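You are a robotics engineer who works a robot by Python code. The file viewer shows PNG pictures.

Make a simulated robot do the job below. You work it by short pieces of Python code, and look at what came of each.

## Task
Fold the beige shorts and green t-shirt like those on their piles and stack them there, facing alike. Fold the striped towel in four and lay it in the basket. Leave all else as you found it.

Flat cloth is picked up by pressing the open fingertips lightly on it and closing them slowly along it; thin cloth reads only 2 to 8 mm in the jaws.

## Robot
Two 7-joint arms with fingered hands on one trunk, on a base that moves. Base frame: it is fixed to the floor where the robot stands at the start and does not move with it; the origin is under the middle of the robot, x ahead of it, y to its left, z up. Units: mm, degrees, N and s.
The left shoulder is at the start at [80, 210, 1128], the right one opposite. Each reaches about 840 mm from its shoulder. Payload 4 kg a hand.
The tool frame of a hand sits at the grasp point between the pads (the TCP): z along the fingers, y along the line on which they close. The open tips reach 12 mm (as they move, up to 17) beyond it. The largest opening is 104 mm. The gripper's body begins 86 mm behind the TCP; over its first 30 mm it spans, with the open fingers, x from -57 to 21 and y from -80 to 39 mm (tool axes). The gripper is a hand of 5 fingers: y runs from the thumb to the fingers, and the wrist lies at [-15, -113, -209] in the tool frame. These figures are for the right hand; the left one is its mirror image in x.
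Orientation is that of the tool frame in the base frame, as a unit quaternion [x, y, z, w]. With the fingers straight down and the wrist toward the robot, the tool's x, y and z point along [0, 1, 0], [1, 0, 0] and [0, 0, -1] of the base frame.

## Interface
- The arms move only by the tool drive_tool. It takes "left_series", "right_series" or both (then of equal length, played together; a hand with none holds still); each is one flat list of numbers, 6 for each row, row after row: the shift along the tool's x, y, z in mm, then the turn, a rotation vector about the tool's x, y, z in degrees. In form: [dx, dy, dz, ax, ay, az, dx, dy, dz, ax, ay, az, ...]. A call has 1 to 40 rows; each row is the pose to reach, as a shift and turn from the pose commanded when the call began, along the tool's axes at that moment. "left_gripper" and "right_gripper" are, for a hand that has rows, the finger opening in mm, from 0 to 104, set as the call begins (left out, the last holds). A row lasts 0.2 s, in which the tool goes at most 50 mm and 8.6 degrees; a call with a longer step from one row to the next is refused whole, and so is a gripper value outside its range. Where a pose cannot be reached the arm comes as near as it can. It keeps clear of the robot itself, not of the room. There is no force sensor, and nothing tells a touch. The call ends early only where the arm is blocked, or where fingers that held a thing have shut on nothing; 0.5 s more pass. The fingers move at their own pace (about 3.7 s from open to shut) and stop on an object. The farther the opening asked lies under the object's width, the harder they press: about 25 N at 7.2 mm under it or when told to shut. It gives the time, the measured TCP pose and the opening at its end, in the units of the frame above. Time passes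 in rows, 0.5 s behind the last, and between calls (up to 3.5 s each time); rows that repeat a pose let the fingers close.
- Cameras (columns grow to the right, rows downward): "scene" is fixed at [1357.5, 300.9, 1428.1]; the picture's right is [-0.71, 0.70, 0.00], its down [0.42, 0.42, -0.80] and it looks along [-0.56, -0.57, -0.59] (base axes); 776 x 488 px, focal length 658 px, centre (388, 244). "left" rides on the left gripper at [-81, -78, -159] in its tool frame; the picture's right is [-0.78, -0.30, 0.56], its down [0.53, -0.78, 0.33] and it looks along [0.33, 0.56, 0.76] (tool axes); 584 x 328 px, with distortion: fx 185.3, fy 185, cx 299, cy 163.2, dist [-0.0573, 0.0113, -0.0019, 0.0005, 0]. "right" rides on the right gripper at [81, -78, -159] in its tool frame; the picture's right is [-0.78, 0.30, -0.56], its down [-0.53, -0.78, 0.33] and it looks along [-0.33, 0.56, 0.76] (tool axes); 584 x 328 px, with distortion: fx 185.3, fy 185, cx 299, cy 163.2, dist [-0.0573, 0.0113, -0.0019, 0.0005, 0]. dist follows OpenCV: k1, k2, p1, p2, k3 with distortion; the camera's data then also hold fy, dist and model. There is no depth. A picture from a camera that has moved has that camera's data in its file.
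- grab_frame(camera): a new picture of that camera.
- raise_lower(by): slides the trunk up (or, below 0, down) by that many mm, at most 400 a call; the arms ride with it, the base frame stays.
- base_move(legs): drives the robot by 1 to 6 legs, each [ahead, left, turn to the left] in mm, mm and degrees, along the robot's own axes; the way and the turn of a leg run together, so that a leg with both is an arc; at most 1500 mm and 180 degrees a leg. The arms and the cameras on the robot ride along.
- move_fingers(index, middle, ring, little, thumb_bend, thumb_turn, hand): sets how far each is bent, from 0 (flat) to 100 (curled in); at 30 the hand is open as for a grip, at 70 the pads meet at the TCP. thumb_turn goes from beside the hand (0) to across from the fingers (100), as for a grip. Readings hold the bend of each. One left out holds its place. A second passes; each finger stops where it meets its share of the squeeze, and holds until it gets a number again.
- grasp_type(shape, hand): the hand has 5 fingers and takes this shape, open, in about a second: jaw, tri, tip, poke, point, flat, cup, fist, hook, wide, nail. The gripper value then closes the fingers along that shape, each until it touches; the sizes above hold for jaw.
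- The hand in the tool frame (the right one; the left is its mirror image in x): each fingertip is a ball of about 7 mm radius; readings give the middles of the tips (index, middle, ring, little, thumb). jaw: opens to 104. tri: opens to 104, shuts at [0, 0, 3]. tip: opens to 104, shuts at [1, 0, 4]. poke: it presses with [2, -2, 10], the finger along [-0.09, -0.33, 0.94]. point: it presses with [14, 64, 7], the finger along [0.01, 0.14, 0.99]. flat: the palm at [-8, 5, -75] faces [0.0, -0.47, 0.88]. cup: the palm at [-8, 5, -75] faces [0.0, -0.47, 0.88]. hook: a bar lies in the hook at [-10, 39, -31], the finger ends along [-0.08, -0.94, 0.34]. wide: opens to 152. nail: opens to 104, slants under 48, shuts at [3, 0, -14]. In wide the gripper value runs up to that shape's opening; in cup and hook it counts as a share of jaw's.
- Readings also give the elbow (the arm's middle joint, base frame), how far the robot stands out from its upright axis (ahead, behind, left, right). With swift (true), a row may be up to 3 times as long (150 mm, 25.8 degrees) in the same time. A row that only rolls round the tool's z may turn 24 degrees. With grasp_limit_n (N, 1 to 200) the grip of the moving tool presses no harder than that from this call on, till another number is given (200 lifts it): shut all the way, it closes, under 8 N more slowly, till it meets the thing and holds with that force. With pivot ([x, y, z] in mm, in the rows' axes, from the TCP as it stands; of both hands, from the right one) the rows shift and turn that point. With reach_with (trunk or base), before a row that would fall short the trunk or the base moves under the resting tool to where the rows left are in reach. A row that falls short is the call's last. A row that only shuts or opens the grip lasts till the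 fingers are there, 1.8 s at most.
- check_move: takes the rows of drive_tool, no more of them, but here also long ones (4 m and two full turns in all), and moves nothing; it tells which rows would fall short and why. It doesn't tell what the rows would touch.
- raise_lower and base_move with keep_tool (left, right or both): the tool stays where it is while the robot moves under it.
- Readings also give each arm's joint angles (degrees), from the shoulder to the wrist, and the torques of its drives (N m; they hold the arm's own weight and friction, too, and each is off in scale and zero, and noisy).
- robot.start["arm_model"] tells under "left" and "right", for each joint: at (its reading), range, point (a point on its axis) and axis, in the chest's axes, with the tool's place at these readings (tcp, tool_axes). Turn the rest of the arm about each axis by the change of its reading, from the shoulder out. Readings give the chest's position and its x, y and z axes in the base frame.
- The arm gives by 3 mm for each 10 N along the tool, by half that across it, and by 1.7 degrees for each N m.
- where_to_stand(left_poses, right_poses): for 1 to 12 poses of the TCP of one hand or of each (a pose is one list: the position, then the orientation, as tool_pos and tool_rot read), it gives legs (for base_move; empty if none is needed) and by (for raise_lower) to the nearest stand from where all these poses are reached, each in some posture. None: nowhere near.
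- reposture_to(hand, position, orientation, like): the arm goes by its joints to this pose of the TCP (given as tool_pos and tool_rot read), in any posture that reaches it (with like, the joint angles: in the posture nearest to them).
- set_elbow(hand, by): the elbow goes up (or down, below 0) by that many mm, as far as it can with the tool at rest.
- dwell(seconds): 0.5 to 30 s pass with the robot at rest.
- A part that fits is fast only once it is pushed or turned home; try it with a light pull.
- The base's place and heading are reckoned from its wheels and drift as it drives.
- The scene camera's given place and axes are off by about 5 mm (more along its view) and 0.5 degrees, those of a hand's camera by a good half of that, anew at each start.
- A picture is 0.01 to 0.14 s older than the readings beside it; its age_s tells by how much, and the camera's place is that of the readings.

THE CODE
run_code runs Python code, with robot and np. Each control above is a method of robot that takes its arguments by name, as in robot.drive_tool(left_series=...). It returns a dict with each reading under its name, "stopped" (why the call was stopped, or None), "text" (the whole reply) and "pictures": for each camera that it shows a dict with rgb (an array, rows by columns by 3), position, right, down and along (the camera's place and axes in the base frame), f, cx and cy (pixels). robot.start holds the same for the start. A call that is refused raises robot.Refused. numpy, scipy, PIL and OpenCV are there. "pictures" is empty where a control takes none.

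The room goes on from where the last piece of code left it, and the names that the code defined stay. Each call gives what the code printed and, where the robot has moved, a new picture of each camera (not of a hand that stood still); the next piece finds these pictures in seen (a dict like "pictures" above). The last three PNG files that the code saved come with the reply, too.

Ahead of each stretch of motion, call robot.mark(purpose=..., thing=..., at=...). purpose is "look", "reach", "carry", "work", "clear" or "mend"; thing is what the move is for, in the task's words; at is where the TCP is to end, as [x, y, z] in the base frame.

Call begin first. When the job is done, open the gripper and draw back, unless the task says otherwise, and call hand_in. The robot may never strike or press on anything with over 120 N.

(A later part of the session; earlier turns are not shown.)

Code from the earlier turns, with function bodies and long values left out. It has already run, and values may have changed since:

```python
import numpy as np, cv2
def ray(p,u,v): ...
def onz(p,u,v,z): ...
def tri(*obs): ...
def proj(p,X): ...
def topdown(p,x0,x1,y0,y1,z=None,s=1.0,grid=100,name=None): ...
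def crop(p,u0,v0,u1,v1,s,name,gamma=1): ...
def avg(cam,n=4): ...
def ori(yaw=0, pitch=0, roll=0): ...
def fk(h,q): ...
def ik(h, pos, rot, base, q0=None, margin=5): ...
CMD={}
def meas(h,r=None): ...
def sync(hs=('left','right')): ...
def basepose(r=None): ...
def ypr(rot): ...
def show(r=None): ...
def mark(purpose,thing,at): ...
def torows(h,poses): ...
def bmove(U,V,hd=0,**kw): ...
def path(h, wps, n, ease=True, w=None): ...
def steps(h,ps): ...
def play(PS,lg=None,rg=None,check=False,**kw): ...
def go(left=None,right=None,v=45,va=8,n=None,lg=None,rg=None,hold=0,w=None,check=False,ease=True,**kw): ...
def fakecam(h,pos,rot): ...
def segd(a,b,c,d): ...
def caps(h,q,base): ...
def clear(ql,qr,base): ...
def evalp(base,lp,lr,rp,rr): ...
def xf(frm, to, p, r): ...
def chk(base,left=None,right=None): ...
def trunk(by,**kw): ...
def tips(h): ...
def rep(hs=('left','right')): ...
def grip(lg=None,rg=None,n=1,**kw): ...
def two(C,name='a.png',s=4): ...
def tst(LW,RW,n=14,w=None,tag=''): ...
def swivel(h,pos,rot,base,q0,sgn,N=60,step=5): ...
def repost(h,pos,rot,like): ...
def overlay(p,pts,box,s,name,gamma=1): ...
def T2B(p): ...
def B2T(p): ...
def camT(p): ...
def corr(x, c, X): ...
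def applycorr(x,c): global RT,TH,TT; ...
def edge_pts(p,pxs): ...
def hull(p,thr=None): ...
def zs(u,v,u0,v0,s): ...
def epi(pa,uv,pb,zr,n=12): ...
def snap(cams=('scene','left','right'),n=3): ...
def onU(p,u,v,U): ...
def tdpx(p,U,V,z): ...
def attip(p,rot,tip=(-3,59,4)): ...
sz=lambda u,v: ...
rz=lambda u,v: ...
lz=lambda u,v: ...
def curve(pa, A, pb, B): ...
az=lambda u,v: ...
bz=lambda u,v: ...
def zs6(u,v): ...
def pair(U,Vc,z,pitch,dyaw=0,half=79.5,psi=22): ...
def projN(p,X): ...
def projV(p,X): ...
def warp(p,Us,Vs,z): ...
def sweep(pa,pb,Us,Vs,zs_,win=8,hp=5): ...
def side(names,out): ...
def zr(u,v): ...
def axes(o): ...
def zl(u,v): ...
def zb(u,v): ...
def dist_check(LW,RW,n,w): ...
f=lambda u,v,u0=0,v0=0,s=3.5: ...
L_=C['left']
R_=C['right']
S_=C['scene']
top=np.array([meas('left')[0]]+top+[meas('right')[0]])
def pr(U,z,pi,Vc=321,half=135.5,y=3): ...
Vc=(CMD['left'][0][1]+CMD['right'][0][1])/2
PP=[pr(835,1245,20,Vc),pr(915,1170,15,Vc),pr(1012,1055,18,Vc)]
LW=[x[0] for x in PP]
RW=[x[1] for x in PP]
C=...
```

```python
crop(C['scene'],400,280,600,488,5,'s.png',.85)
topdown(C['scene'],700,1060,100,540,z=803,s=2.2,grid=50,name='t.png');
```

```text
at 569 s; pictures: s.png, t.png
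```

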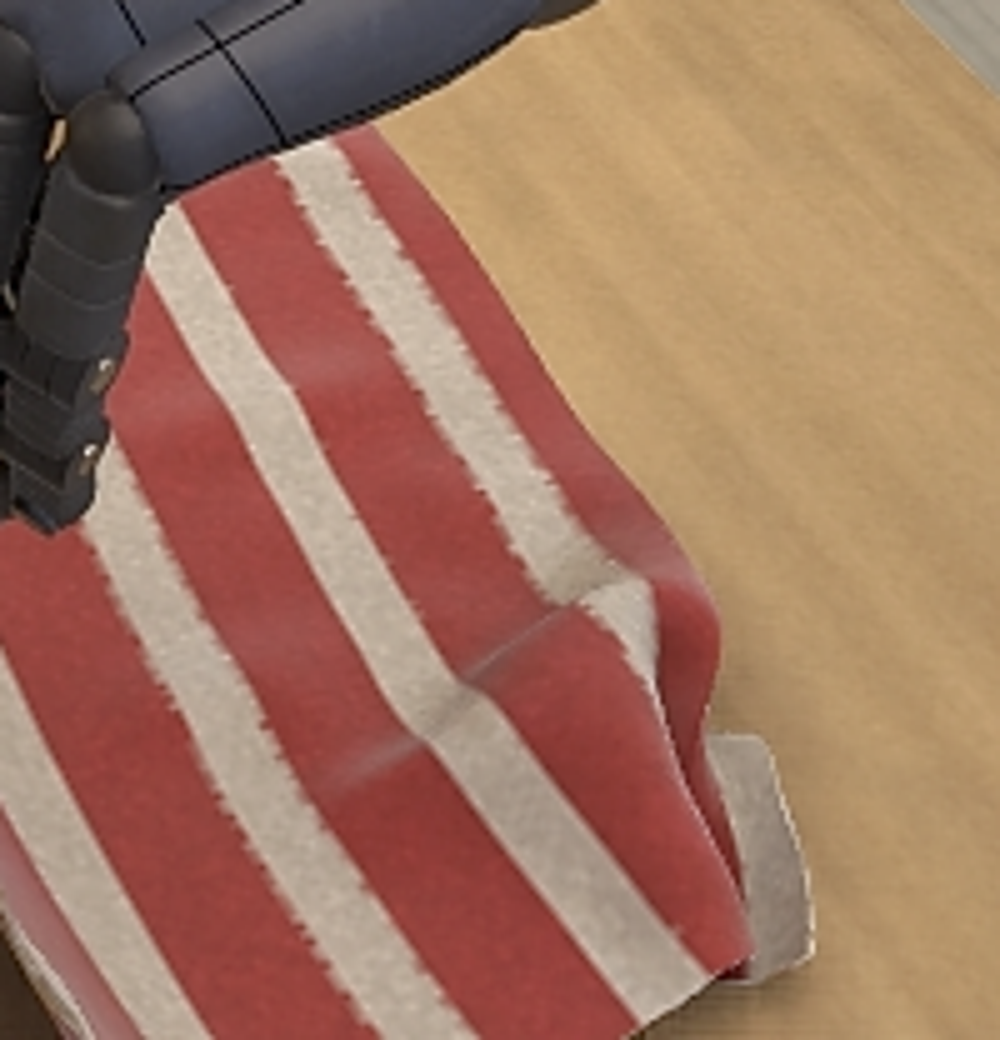

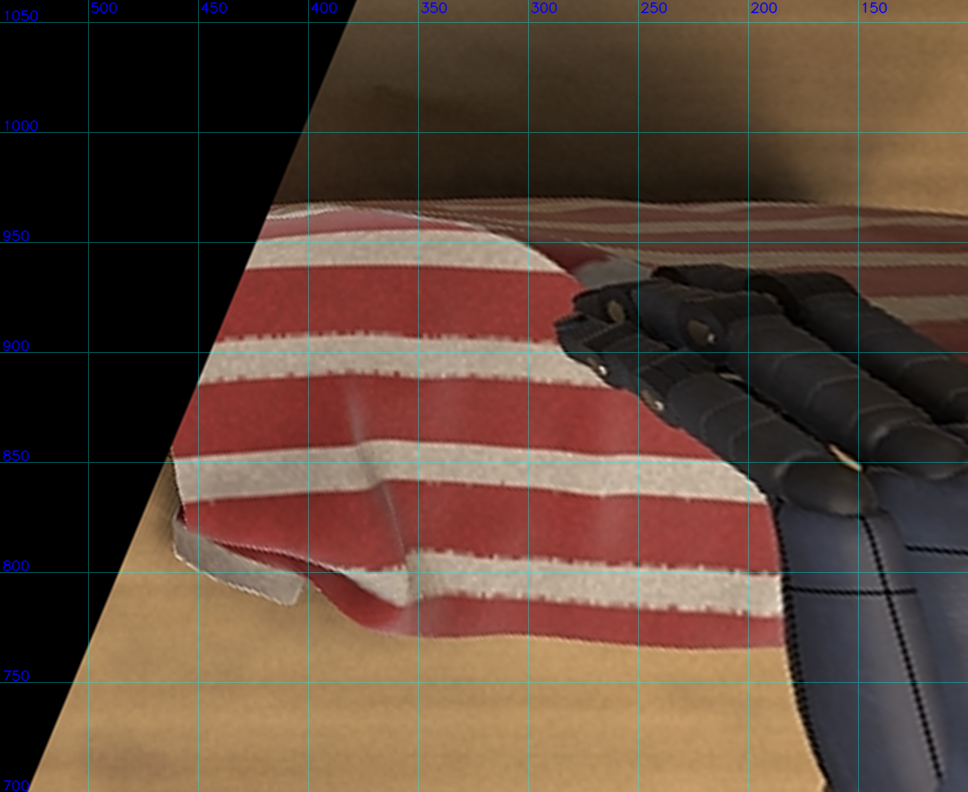

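```python
PP=[pr(940,1180,16,Vc),pr(885,1266,15,Vc)]
LW=[x[0] for x in PP];RW=[x[1] for x in PP]
if tst(LW,RW,11):
    mark('mend','tucked end of the striped towel',RW[-1][0])
    go(left=LW,right=RW,n=11);show()
    C=snap();Cf=C
    crop(C['scene'],380,240,620,488,4,'s.png',.85)
    crop(C['left'],292,120,584,328,3,'l.png');crop(C['right'],0,120,292,328,3,'r.png');side(['l.png','r.png'],'a.png')
```

```text
every row is in reach
t 571.3 stopped None base [2.9420e+02 4.1790e+02 5.0000e-01 1.3442e+03]
  left [ 884.5  457.3 1266.1] [-3.  14.8 -0.1] open 0.0 elbow [ 477.  348. 1323.] q [-66, 87, 67, 92, -64, -66, -28] d [-0.5 -0.2  0.1]
  right [ 884.4  187.1 1265.5] [ 2.9 15.  -0.2] open 0.0 elbow [ 615.  258. 1172.] q [-10, 59, 22, 99, -8, -103, -19] d [-0.6  0.6 -0.5]
at 572 s; pictures: scene, right, left, l.png, r.png, a.png
```

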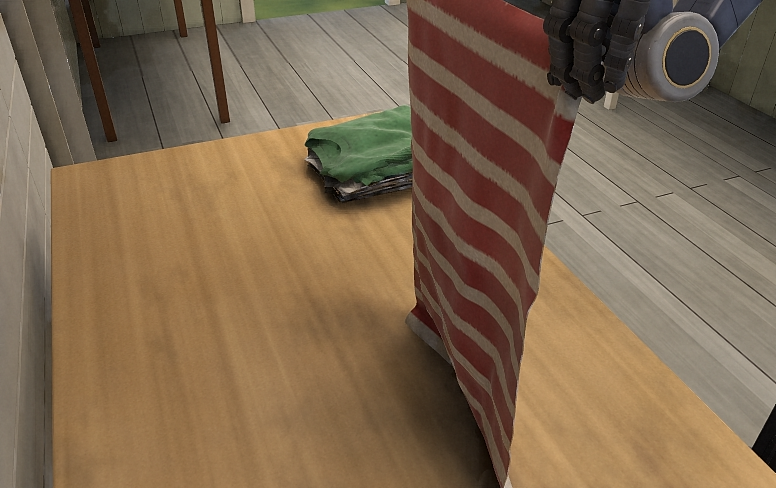

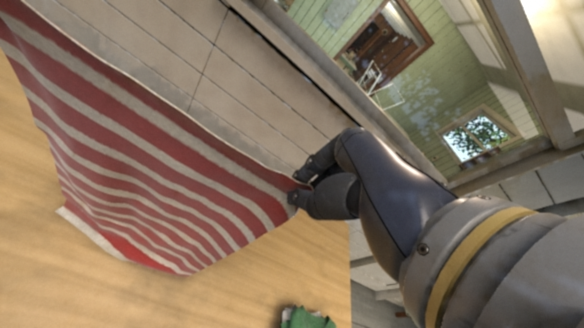

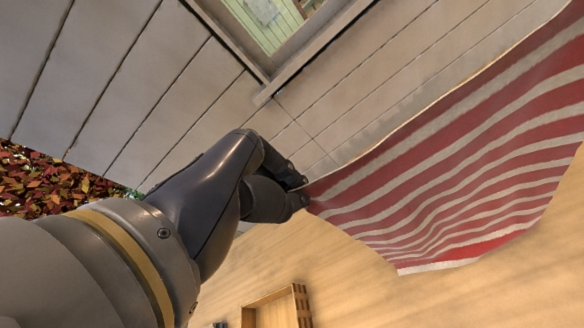

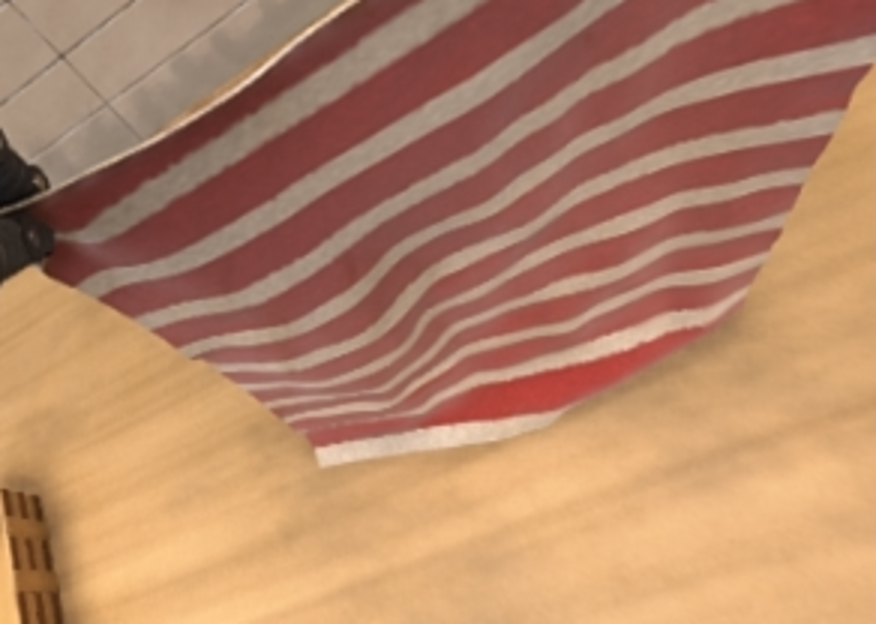

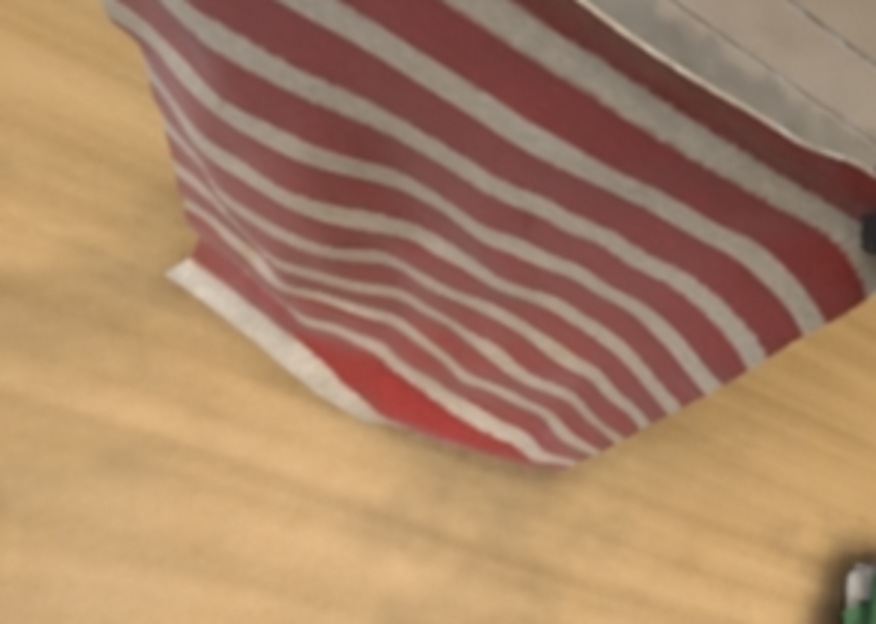

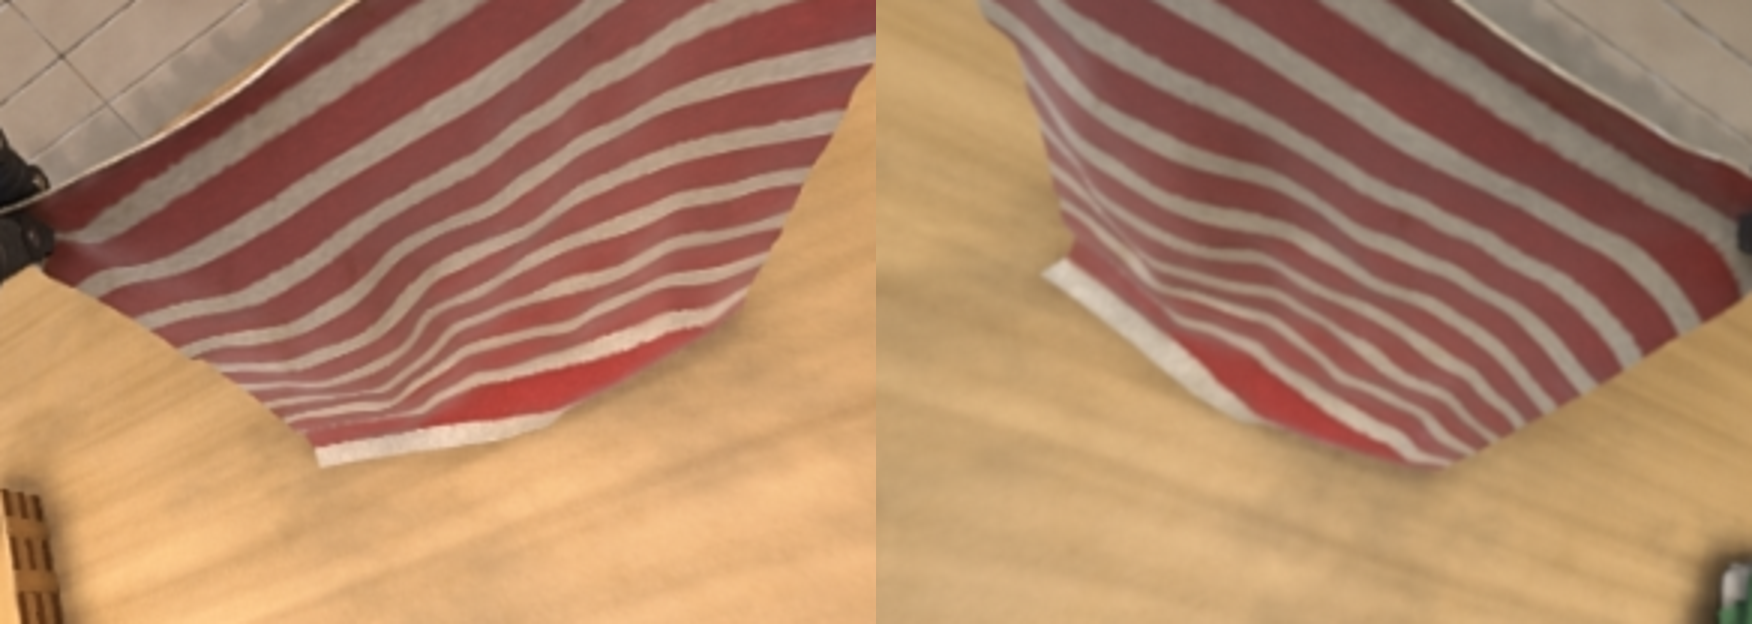

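```python
L_=C['left'];R_=C['right'];S_=C['scene']
fl=lambda u,v:f(u,v,292,120,3);fr_=lambda u,v:f(u,v,0,120,3)
print(tri((L_,*fl(319,467)),(R_,*fr_(166,273))))
print(tri((L_,*fl(560,418)),(R_,*fr_(375,421))))
print(tri((L_,*fl(745,297)),(R_,*fr_(578,460))))
print(tri((L_,*fl(768,256)),(R_,*fr_(618,441))))
print(onz(S_,406,321,802),onz(S_,450,363,802))
crop(S_,380,260,560,488,4.5,'s.png',.7)
```

```text
(array([875.01016546, 485.76758918, 830.99245722]), [0.5834587063460613, 0.5834587063459907])
(array([840.76274489, 318.14907117, 855.25540969]), [1.8420215567873361, 1.8420215567873846])
(array([864.57151153, 183.29122724, 856.17300017]), [5.294125498503605, 5.2941254985033614])
(array([874.55511885, 170.92852128, 898.26907506]), [8.745392165325443, 8.745392165325505])
[868.6184038  177.50430283 802.        ] [848.08303552 270.97918256 802.        ]
at 572 s; pictures: s.png
```

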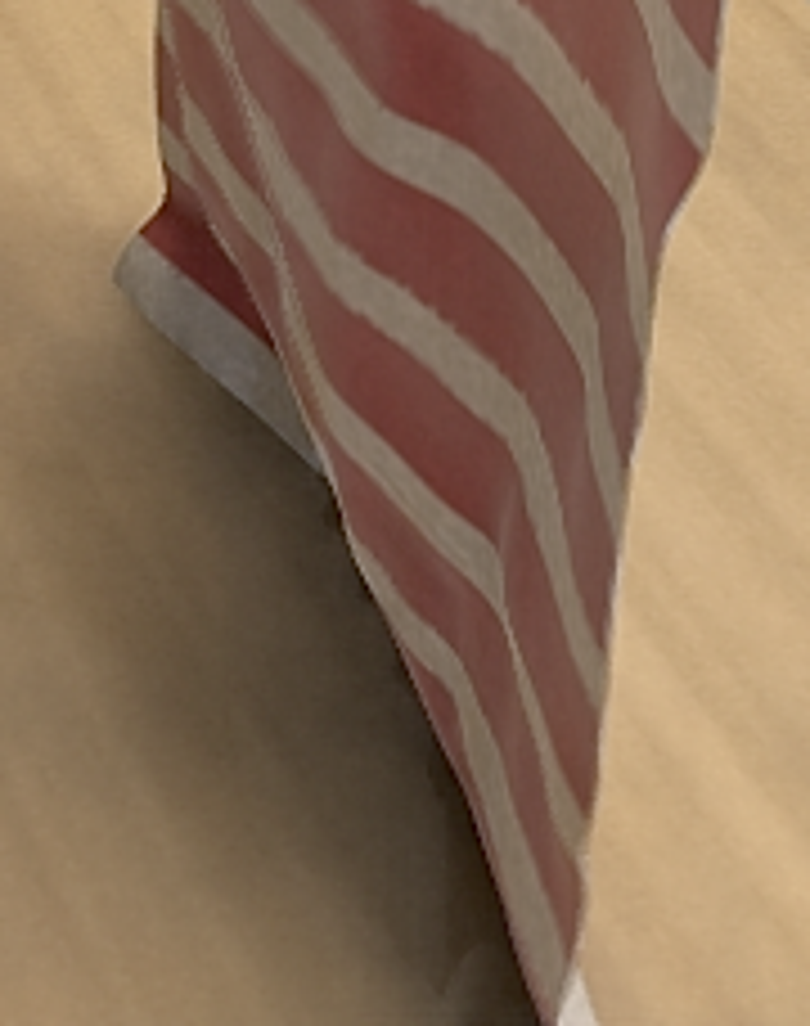

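```python
for U,pi in((750,28),(735,30),(765,25)):
    PP=[pr(860,1305,18,Vc),pr(U,1312,pi,Vc),pr(U+60,1286,22,Vc),pr(U+125,1250,15,Vc),pr(U+185,1190,15,Vc),pr(U+275,1075,18,Vc)]
    tst([x[0] for x in PP],[x[1] for x in PP],26,tag=str(U))
```

```text
750 every row is in reach
735 every row is in reach
765 every row is in reach
at 572 s; pictures: scene
```

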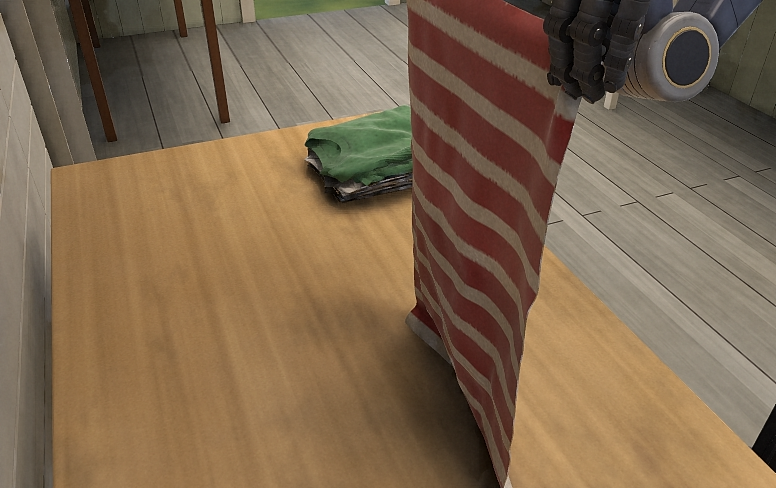

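```python
PP=[pr(865,1308,18,Vc),pr(738,1314,29,Vc)]
mark('mend','tucked end of the striped towel',PP[-1][1][0])
go(left=[x[0] for x in PP],right=[x[1] for x in PP],n=10);show()
C=snap();Cf=C
crop(C['scene'],420,240,660,488,4,'s.png',.75)
crop(C['left'],292,120,584,328,3,'l.png');crop(C['right'],0,120,292,328,3,'r.png');side(['l.png','r.png'],'a.png');crop(C['scene'],420,240,660,488,4,'s.png',.75)
```

```text
t 574.9 stopped None base [2.9420e+02 4.1790e+02 5.0000e-01 1.3461e+03]
  left [ 737.8  458.  1314. ] [-2.8 29.  -0.1] open 0.0 elbow [ 331.  338. 1278.] q [-95, 79, 56, 125, -68, -66, -30] d [-0.2  0.5  0. ]
  right [ 737.9  187.6 1313.5] [ 3.3 29.3 -0.1] open 0.0 elbow [ 596.  386. 1249.] q [-35, 74, 48, 135, -30, -115, -54] d [-0.1  1.  -0.5]
at 578 s; pictures: scene, right, left, r.png, a.png, s.png
```

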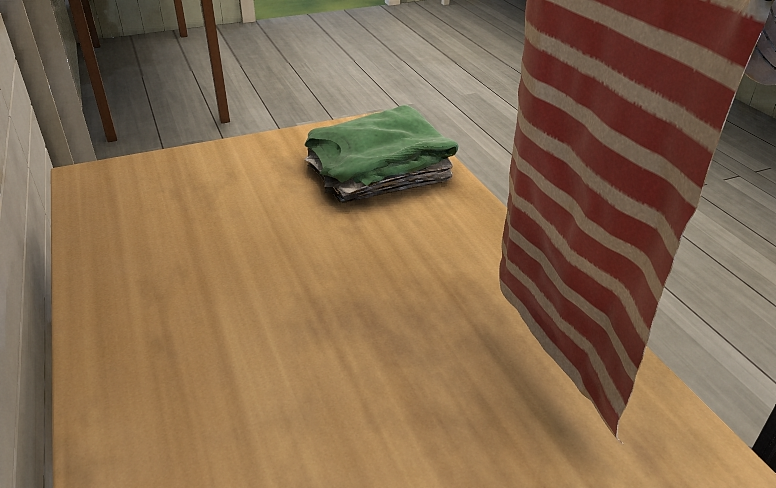

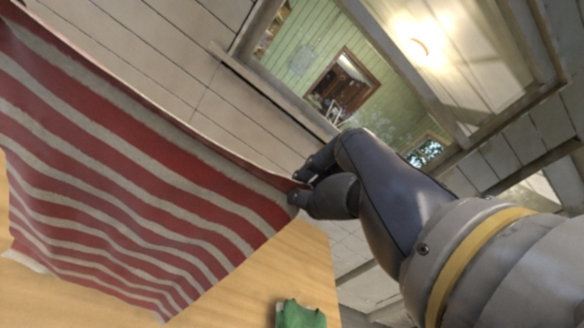

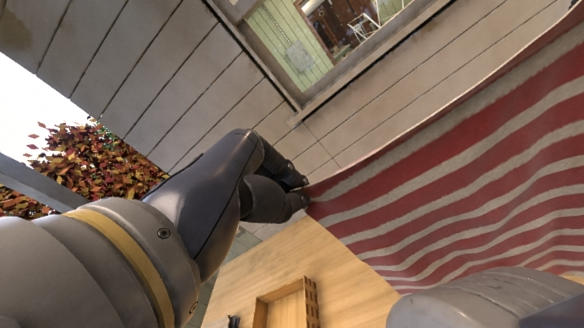

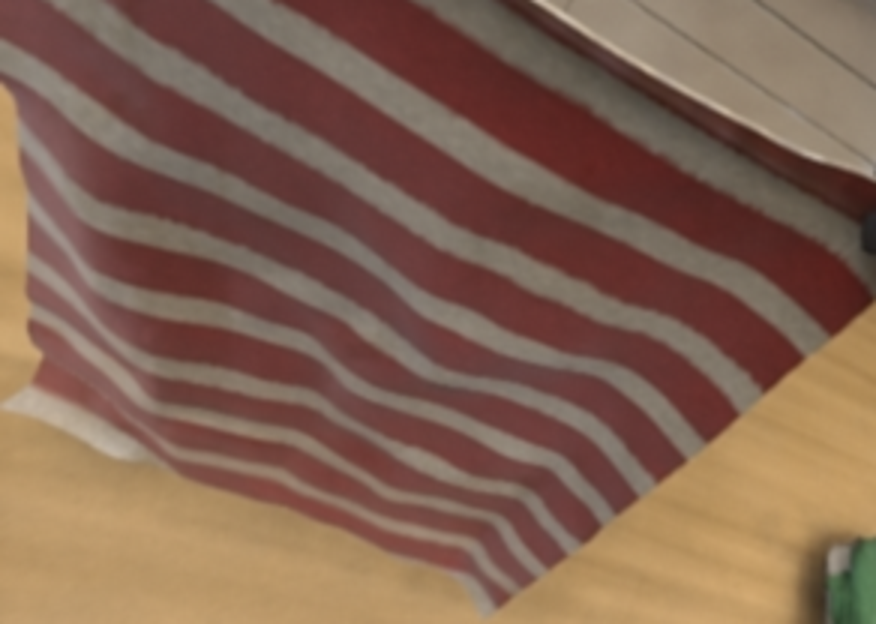

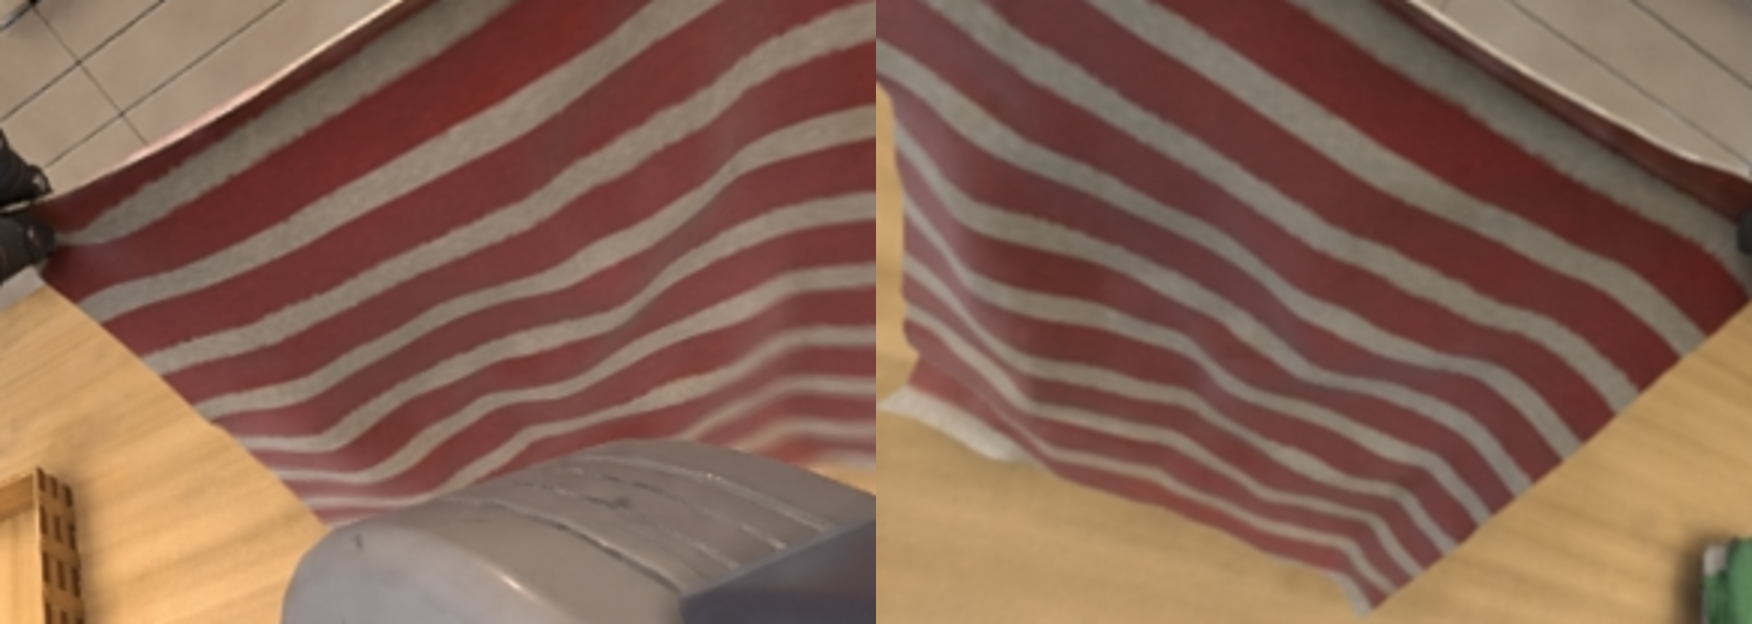

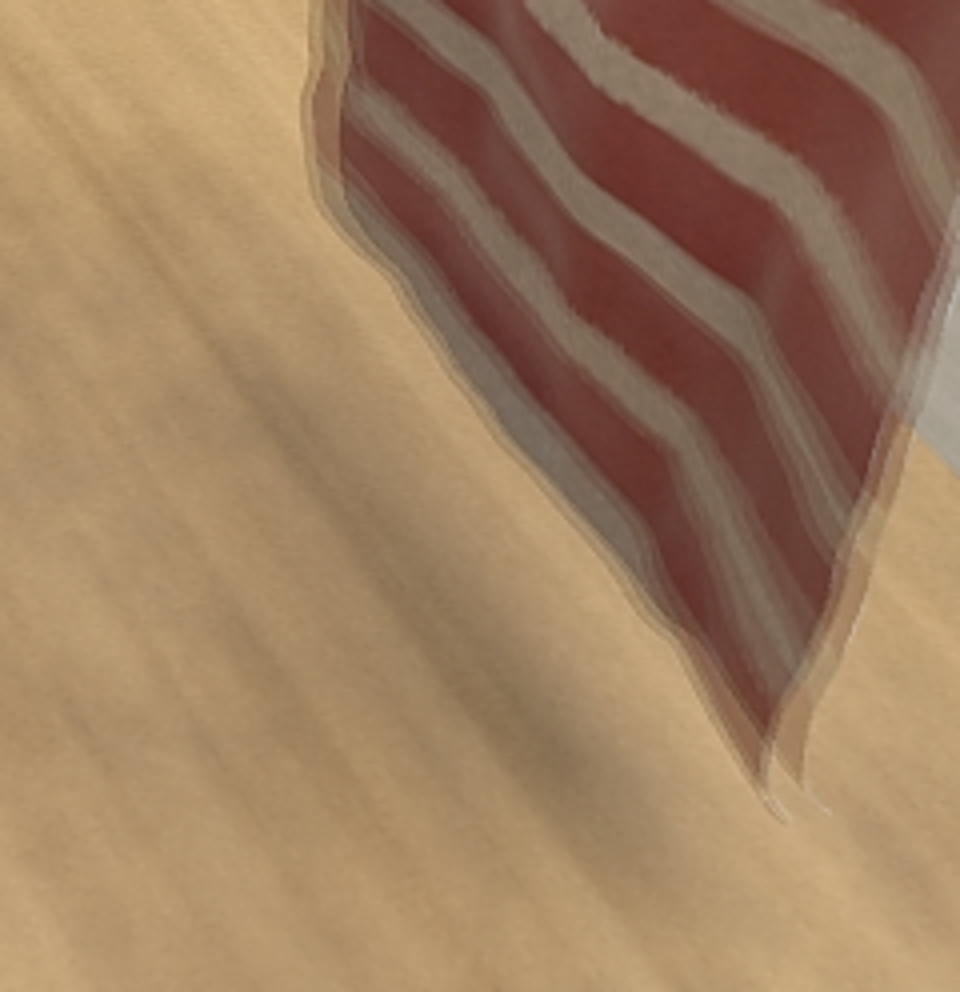

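```python
C=snap(('scene','right'));R_=C['right'];S_=C['scene']
crop(S_,420,240,660,488,4,'s.png',.75);crop(R_,0,200,200,328,5,'r.png')
```

```text
at 578 s; pictures: s.png, r.png
```

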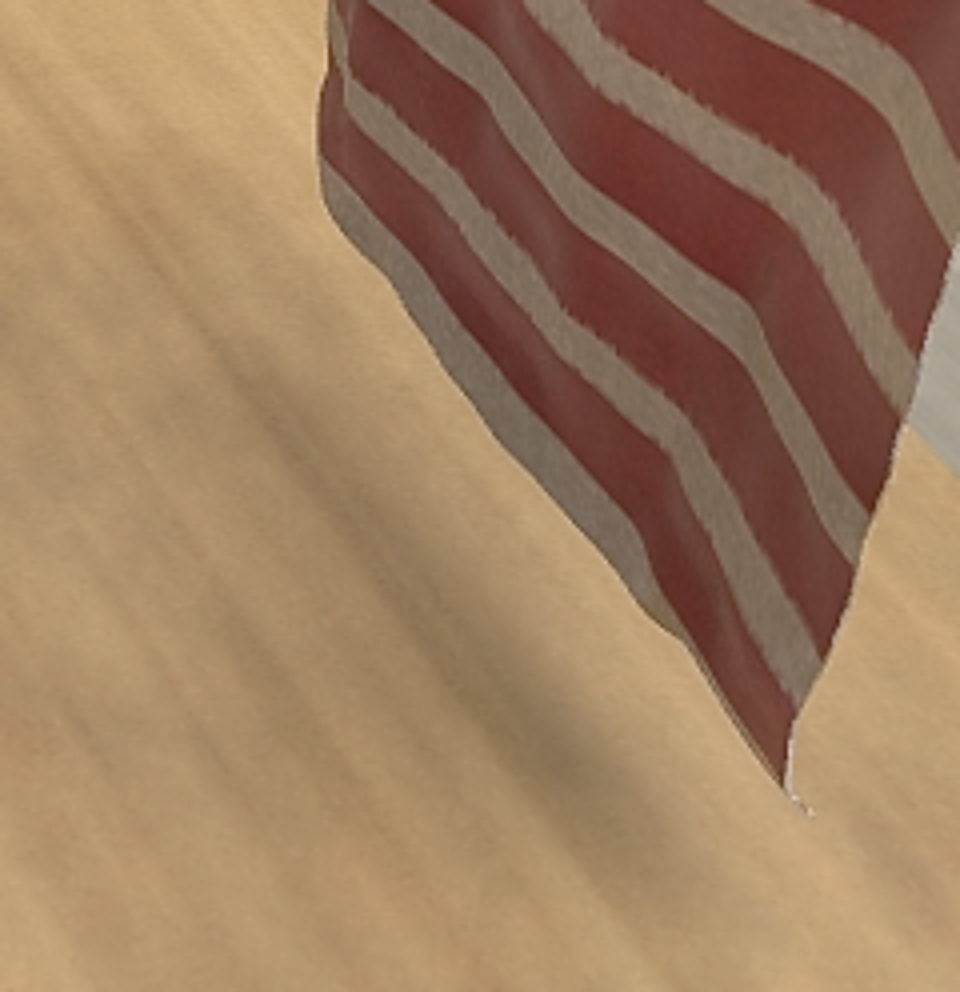

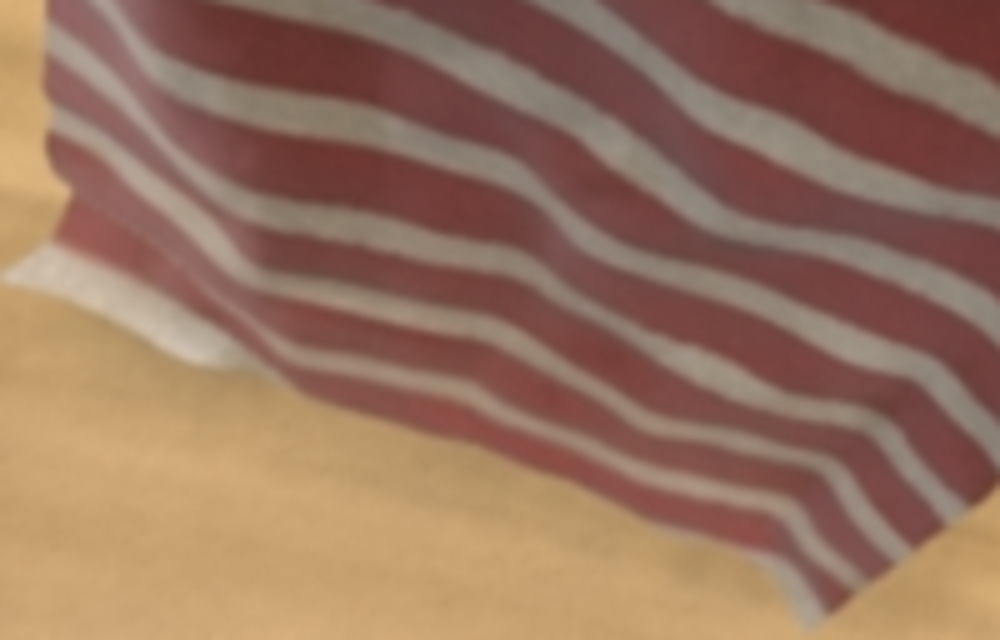

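```python
print(tri((S_,*f(814,816,420,240,4)),(R_,*f(0,278,0,200,5))))
print(tri((S_,*f(680,638,420,240,4)),(R_,*f(215,367,0,200,5))))
print(tri((S_,*f(328,208,420,240,4)),(R_,*f(812,628,0,200,5))))
_=curve(S_,[f(a,b,420,240,4) for a,b in[(640,600),(560,505),(490,425),(400,295),(350,235)]],R_,[f(a,b,0,200,5) for a,b in[(215,367),(310,397),(480,445),(650,522),(765,565),(812,628)]])
```

```text
(array([758.8929102 , 486.81940334, 857.05202389]), [1.7809975267630596, 1.7809975267631266])
(array([752.95734229, 421.74573085, 853.07806869]), [0.9163301659199977, 0.9163301659200567])
(array([735.65945144, 189.08676925, 826.4003092 ]), [8.715171225672332, 8.715171225672307])
[580. 390.] [753. 403. 850.] 0.1
[560. 366.] [754. 365. 851.] 0.1
[542. 346.] [755. 329. 851.] 0.0
[520. 313.] [751. 270. 853.] 0.0
[507. 298.] [750. 238. 852.] 0.0
at 578 s; pictures: none, as the robot has not moved
```

```python
PP=[pr(748,1280,26,Vc),pr(795,1263,21,Vc),pr(845,1251,17,Vc),pr(892,1229,15,Vc)]
LW=[x[0] for x in PP];RW=[x[1] for x in PP]
if tst(LW,RW,11):
    mark('work','fold the striped towel in half',RW[-1][0])
    go(left=LW,right=RW,n=11);show()
    C=snap();Cf=C
    crop(C['left'],292,120,584,328,3,'l.png');crop(C['right'],0,120,292,328,3,'r.png');side(['l.png','r.png'],'a.png');crop(C['scene'],380,240,620,488,4,'s.png',.75)
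```

```text
left hand would fall short: row 5, 6, 7, 8, 9, 10, 11 (row 5: the arm would meet the other arm; short by 10.0 mm and 1.0 degrees; another posture of the arm reaches the l
at 578 s; pictures: scene
```

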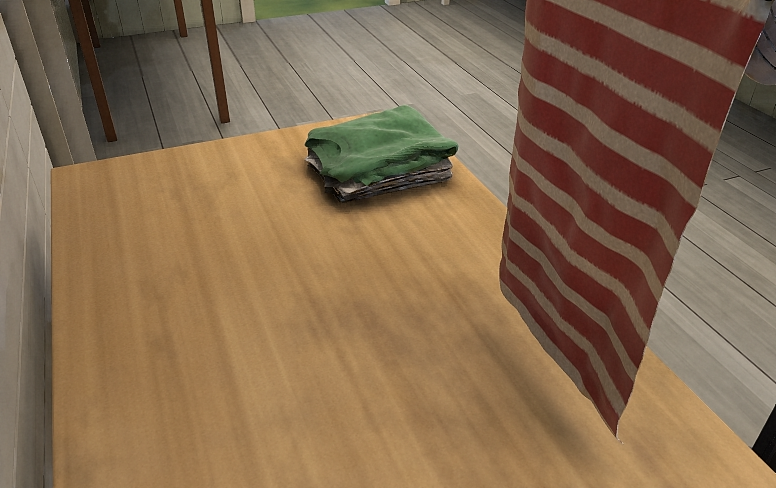

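```python
for pis in((32,32,30,28),(36,38,36,34),(29,26,24,22)):
    PP=[pr(748,1280,pis[0],Vc),pr(795,1263,pis[1],Vc),pr(845,1251,pis[2],Vc),pr(892,1229,pis[3],Vc),pr(945,1178,pis[3]-3,Vc),pr(1025,1080,pis[3]-3,Vc)]
    tst([x[0] for x in PP],[x[1] for x in PP],18,tag=str(pis))
print(robot.check_move(left_series=torows('left',path('left',LW,11)),right_series=torows('right',path('right',RW,11)))['text'])
```

```text
(32, 32, 30, 28) every row is in reach
(36, 38, 36, 34) every row is in reach
(29, 26, 24, 22) every row is in reach
left hand would fall short: row 5, 6, 7, 8, 9, 10, 11 (row 5: the arm would meet the other arm; short by 10.0 mm and 1.0 degrees; another posture of the arm reaches the last pose; with reach_with the robot looks for a place from which the rows are in reach)
left fingertips at the last pose, as now bent (base frame): [[1001.0, 120.0, 1226.0], [1006.0, 137.0, 1224.0], [1011.0, 153.0, 1228.0], [1015.0, 168.0, 1241.0], [999.0, 130.0, 1226.0]]
right fingertips at the last pose, as now bent (base frame): [[916.0, -123.0, 1226.0], [903.0, -139.0, 1225.0], [899.0, -153.0, 1228.0], [893.0, -167.0, 1241.0], [906.0, -126.0, 1226.0]]
at 578 s; pictures: scene
```

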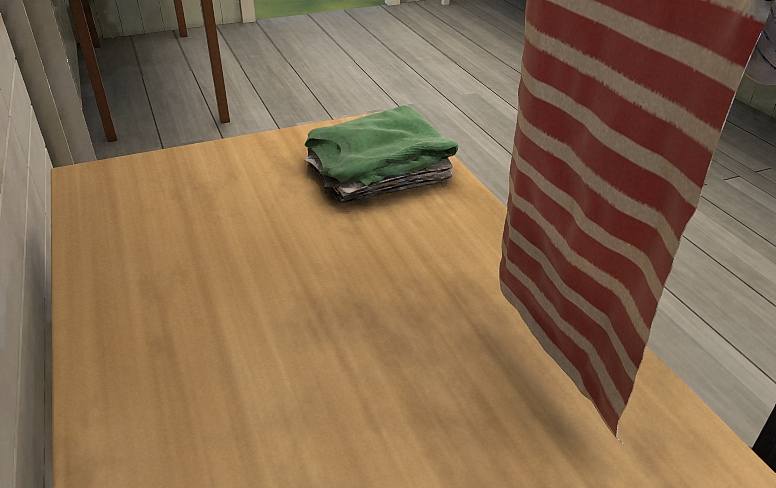

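```python
PP=[pr(748,1279,32,Vc),pr(795,1262,32,Vc),pr(845,1250,30,Vc),pr(892,1228,28,Vc)]
LW=[x[0] for x in PP];RW=[x[1] for x in PP]
if tst(LW,RW,11):
    mark('work','fold the striped towel in half',RW[-1][0])
    go(left=LW,right=RW,n=11);show()
    C=snap();Cf=C
    crop(C['left'],292,120,584,328,3,'l.png');crop(C['right'],0,120,292,328,3,'r.png');side(['l.png','r.png'],'a.png');crop(C['scene'],380,240,620,488,4,'s.png',.75)
```

```text
every row is in reach
t 583.0 stopped None base [2.9420e+02 4.1790e+02 5.0000e-01 1.3456e+03]
  left [ 891.9  457.3 1227.9] [-2.9 27.9 -0.4] open 0.0 elbow [ 528.  523. 1111.] q [-33, 43, 11, 101, -23, -78, 8] d [-0.1 -0.2 -0.1]
  right [ 893.   186.9 1228. ] [ 3.1 28.1  0.1] open 0.0 elbow [ 571.  389. 1207.] q [-38, 64, 65, 108, -16, -80, -51] d [1.  0.3 0. ]
at 584 s; pictures: scene, right, left, r.png, a.png, s.png
```

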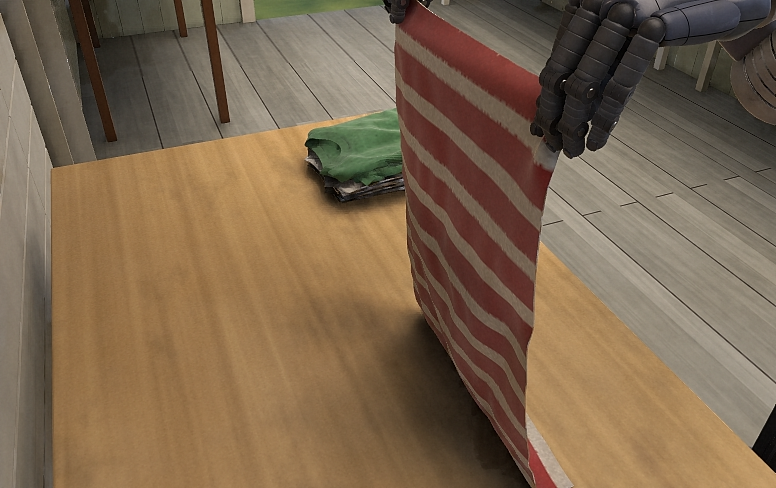

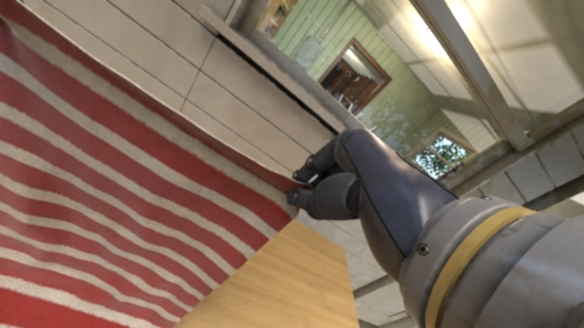

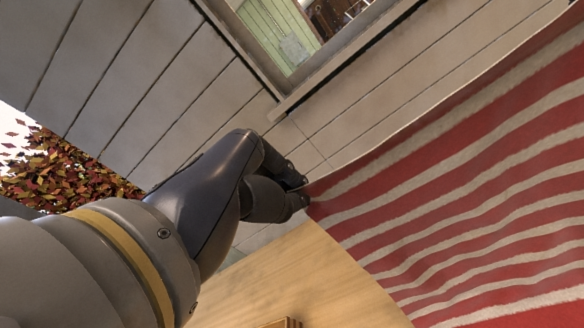

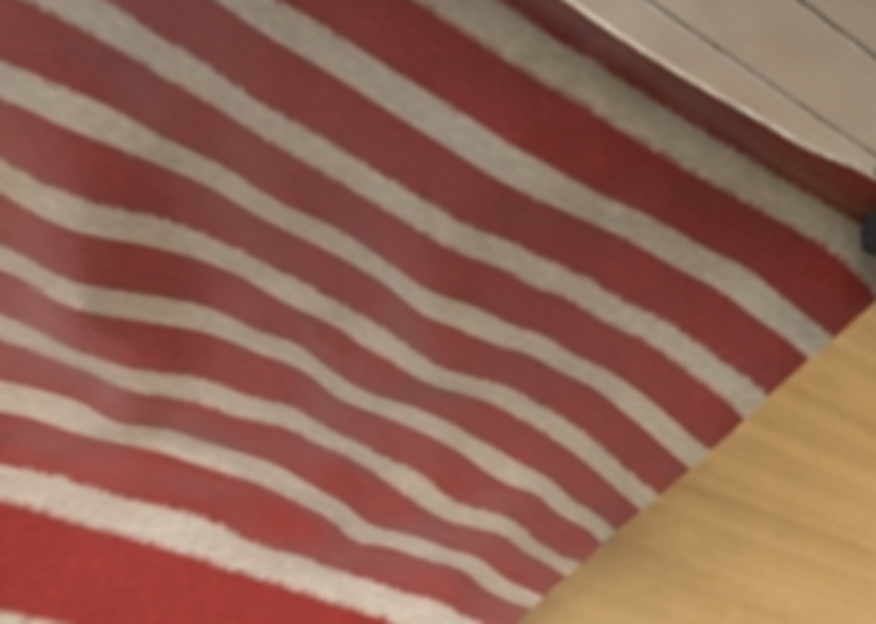

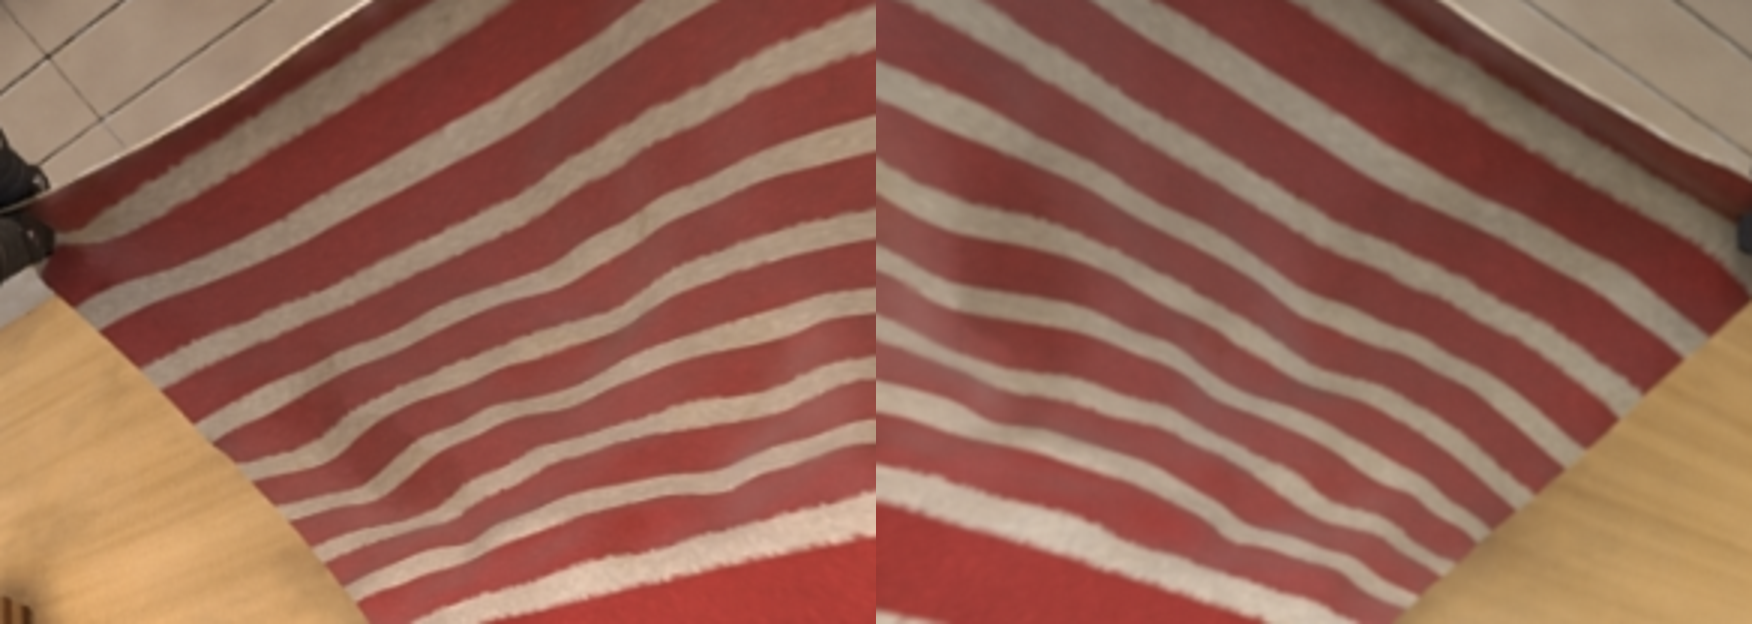

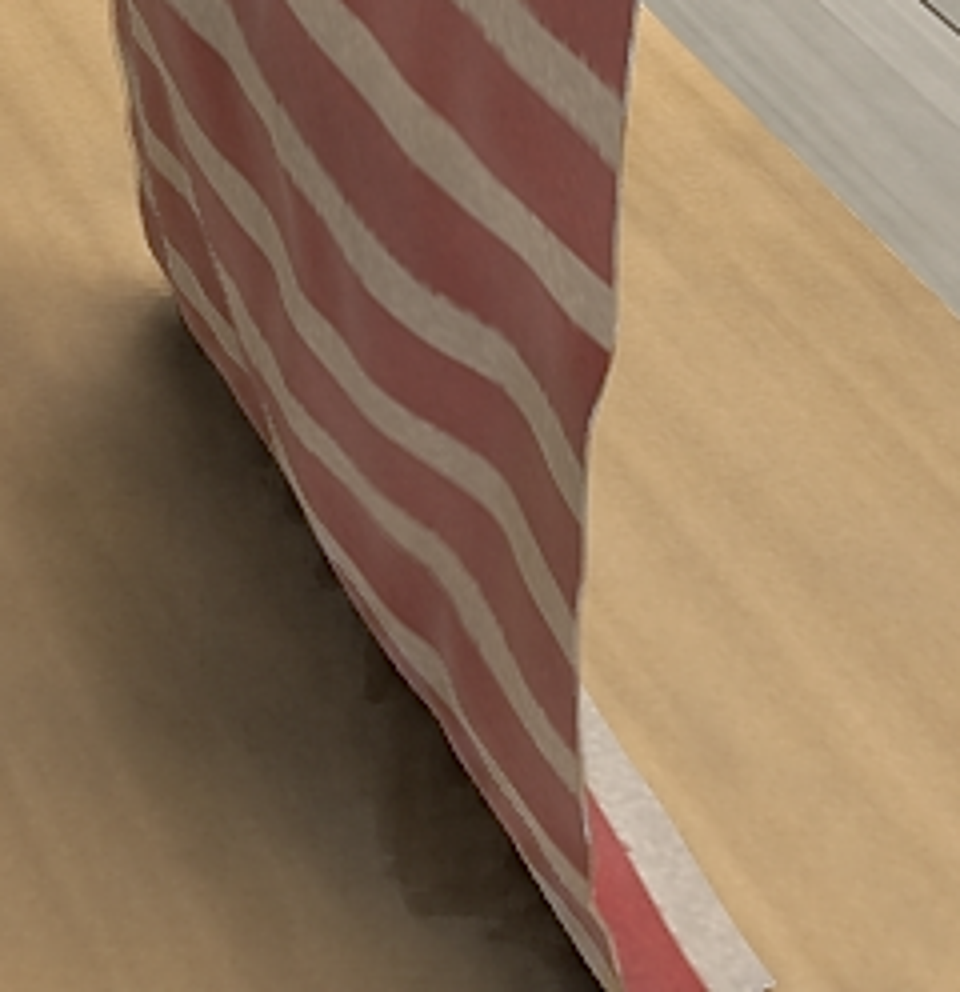

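```python
print(onz(C['scene'],573,486,802),onz(C['scene'],525,411,802))
PP=[pr(950,1168,25,Vc),pr(1022,1062,25,Vc)]
LW=[x[0] for x in PP];RW=[x[1] for x in PP]
if tst(LW,RW,9):
    mark('work','fold the striped towel in half',RW[-1][0])
    go(left=LW,right=RW,n=9);show()
    C=snap();Cg=C
    topdown(C['scene'],720,1060,100,540,z=803,s=2.2,grid=50,name='t.png');
```

```text
[807.34358434 480.32672393 802.        ] [800.65864305 374.40405192 802.        ]
 every row is in reach
t 586.6 stopped None base [2.9420e+02 4.1790e+02 5.0000e-01 1.3461e+03]
  left [1021.2  456.5 1062.3] [-3.  25.   0.2] open 0.0 elbow [ 546.  543. 1117.] q [-25, 44, 13, 60, -23, -42, 14] d [-0.8 -1.   0.3]
  right [1022.8  186.4 1063. ] [ 2.9 25.1  0. ] open 0.0 elbow [ 587.  338. 1179.] q [-27, 57, 70, 67, -6, -46, -54] d [ 0.8 -0.1  1. ]
at 592 s; pictures: scene, right, left, t.png
```

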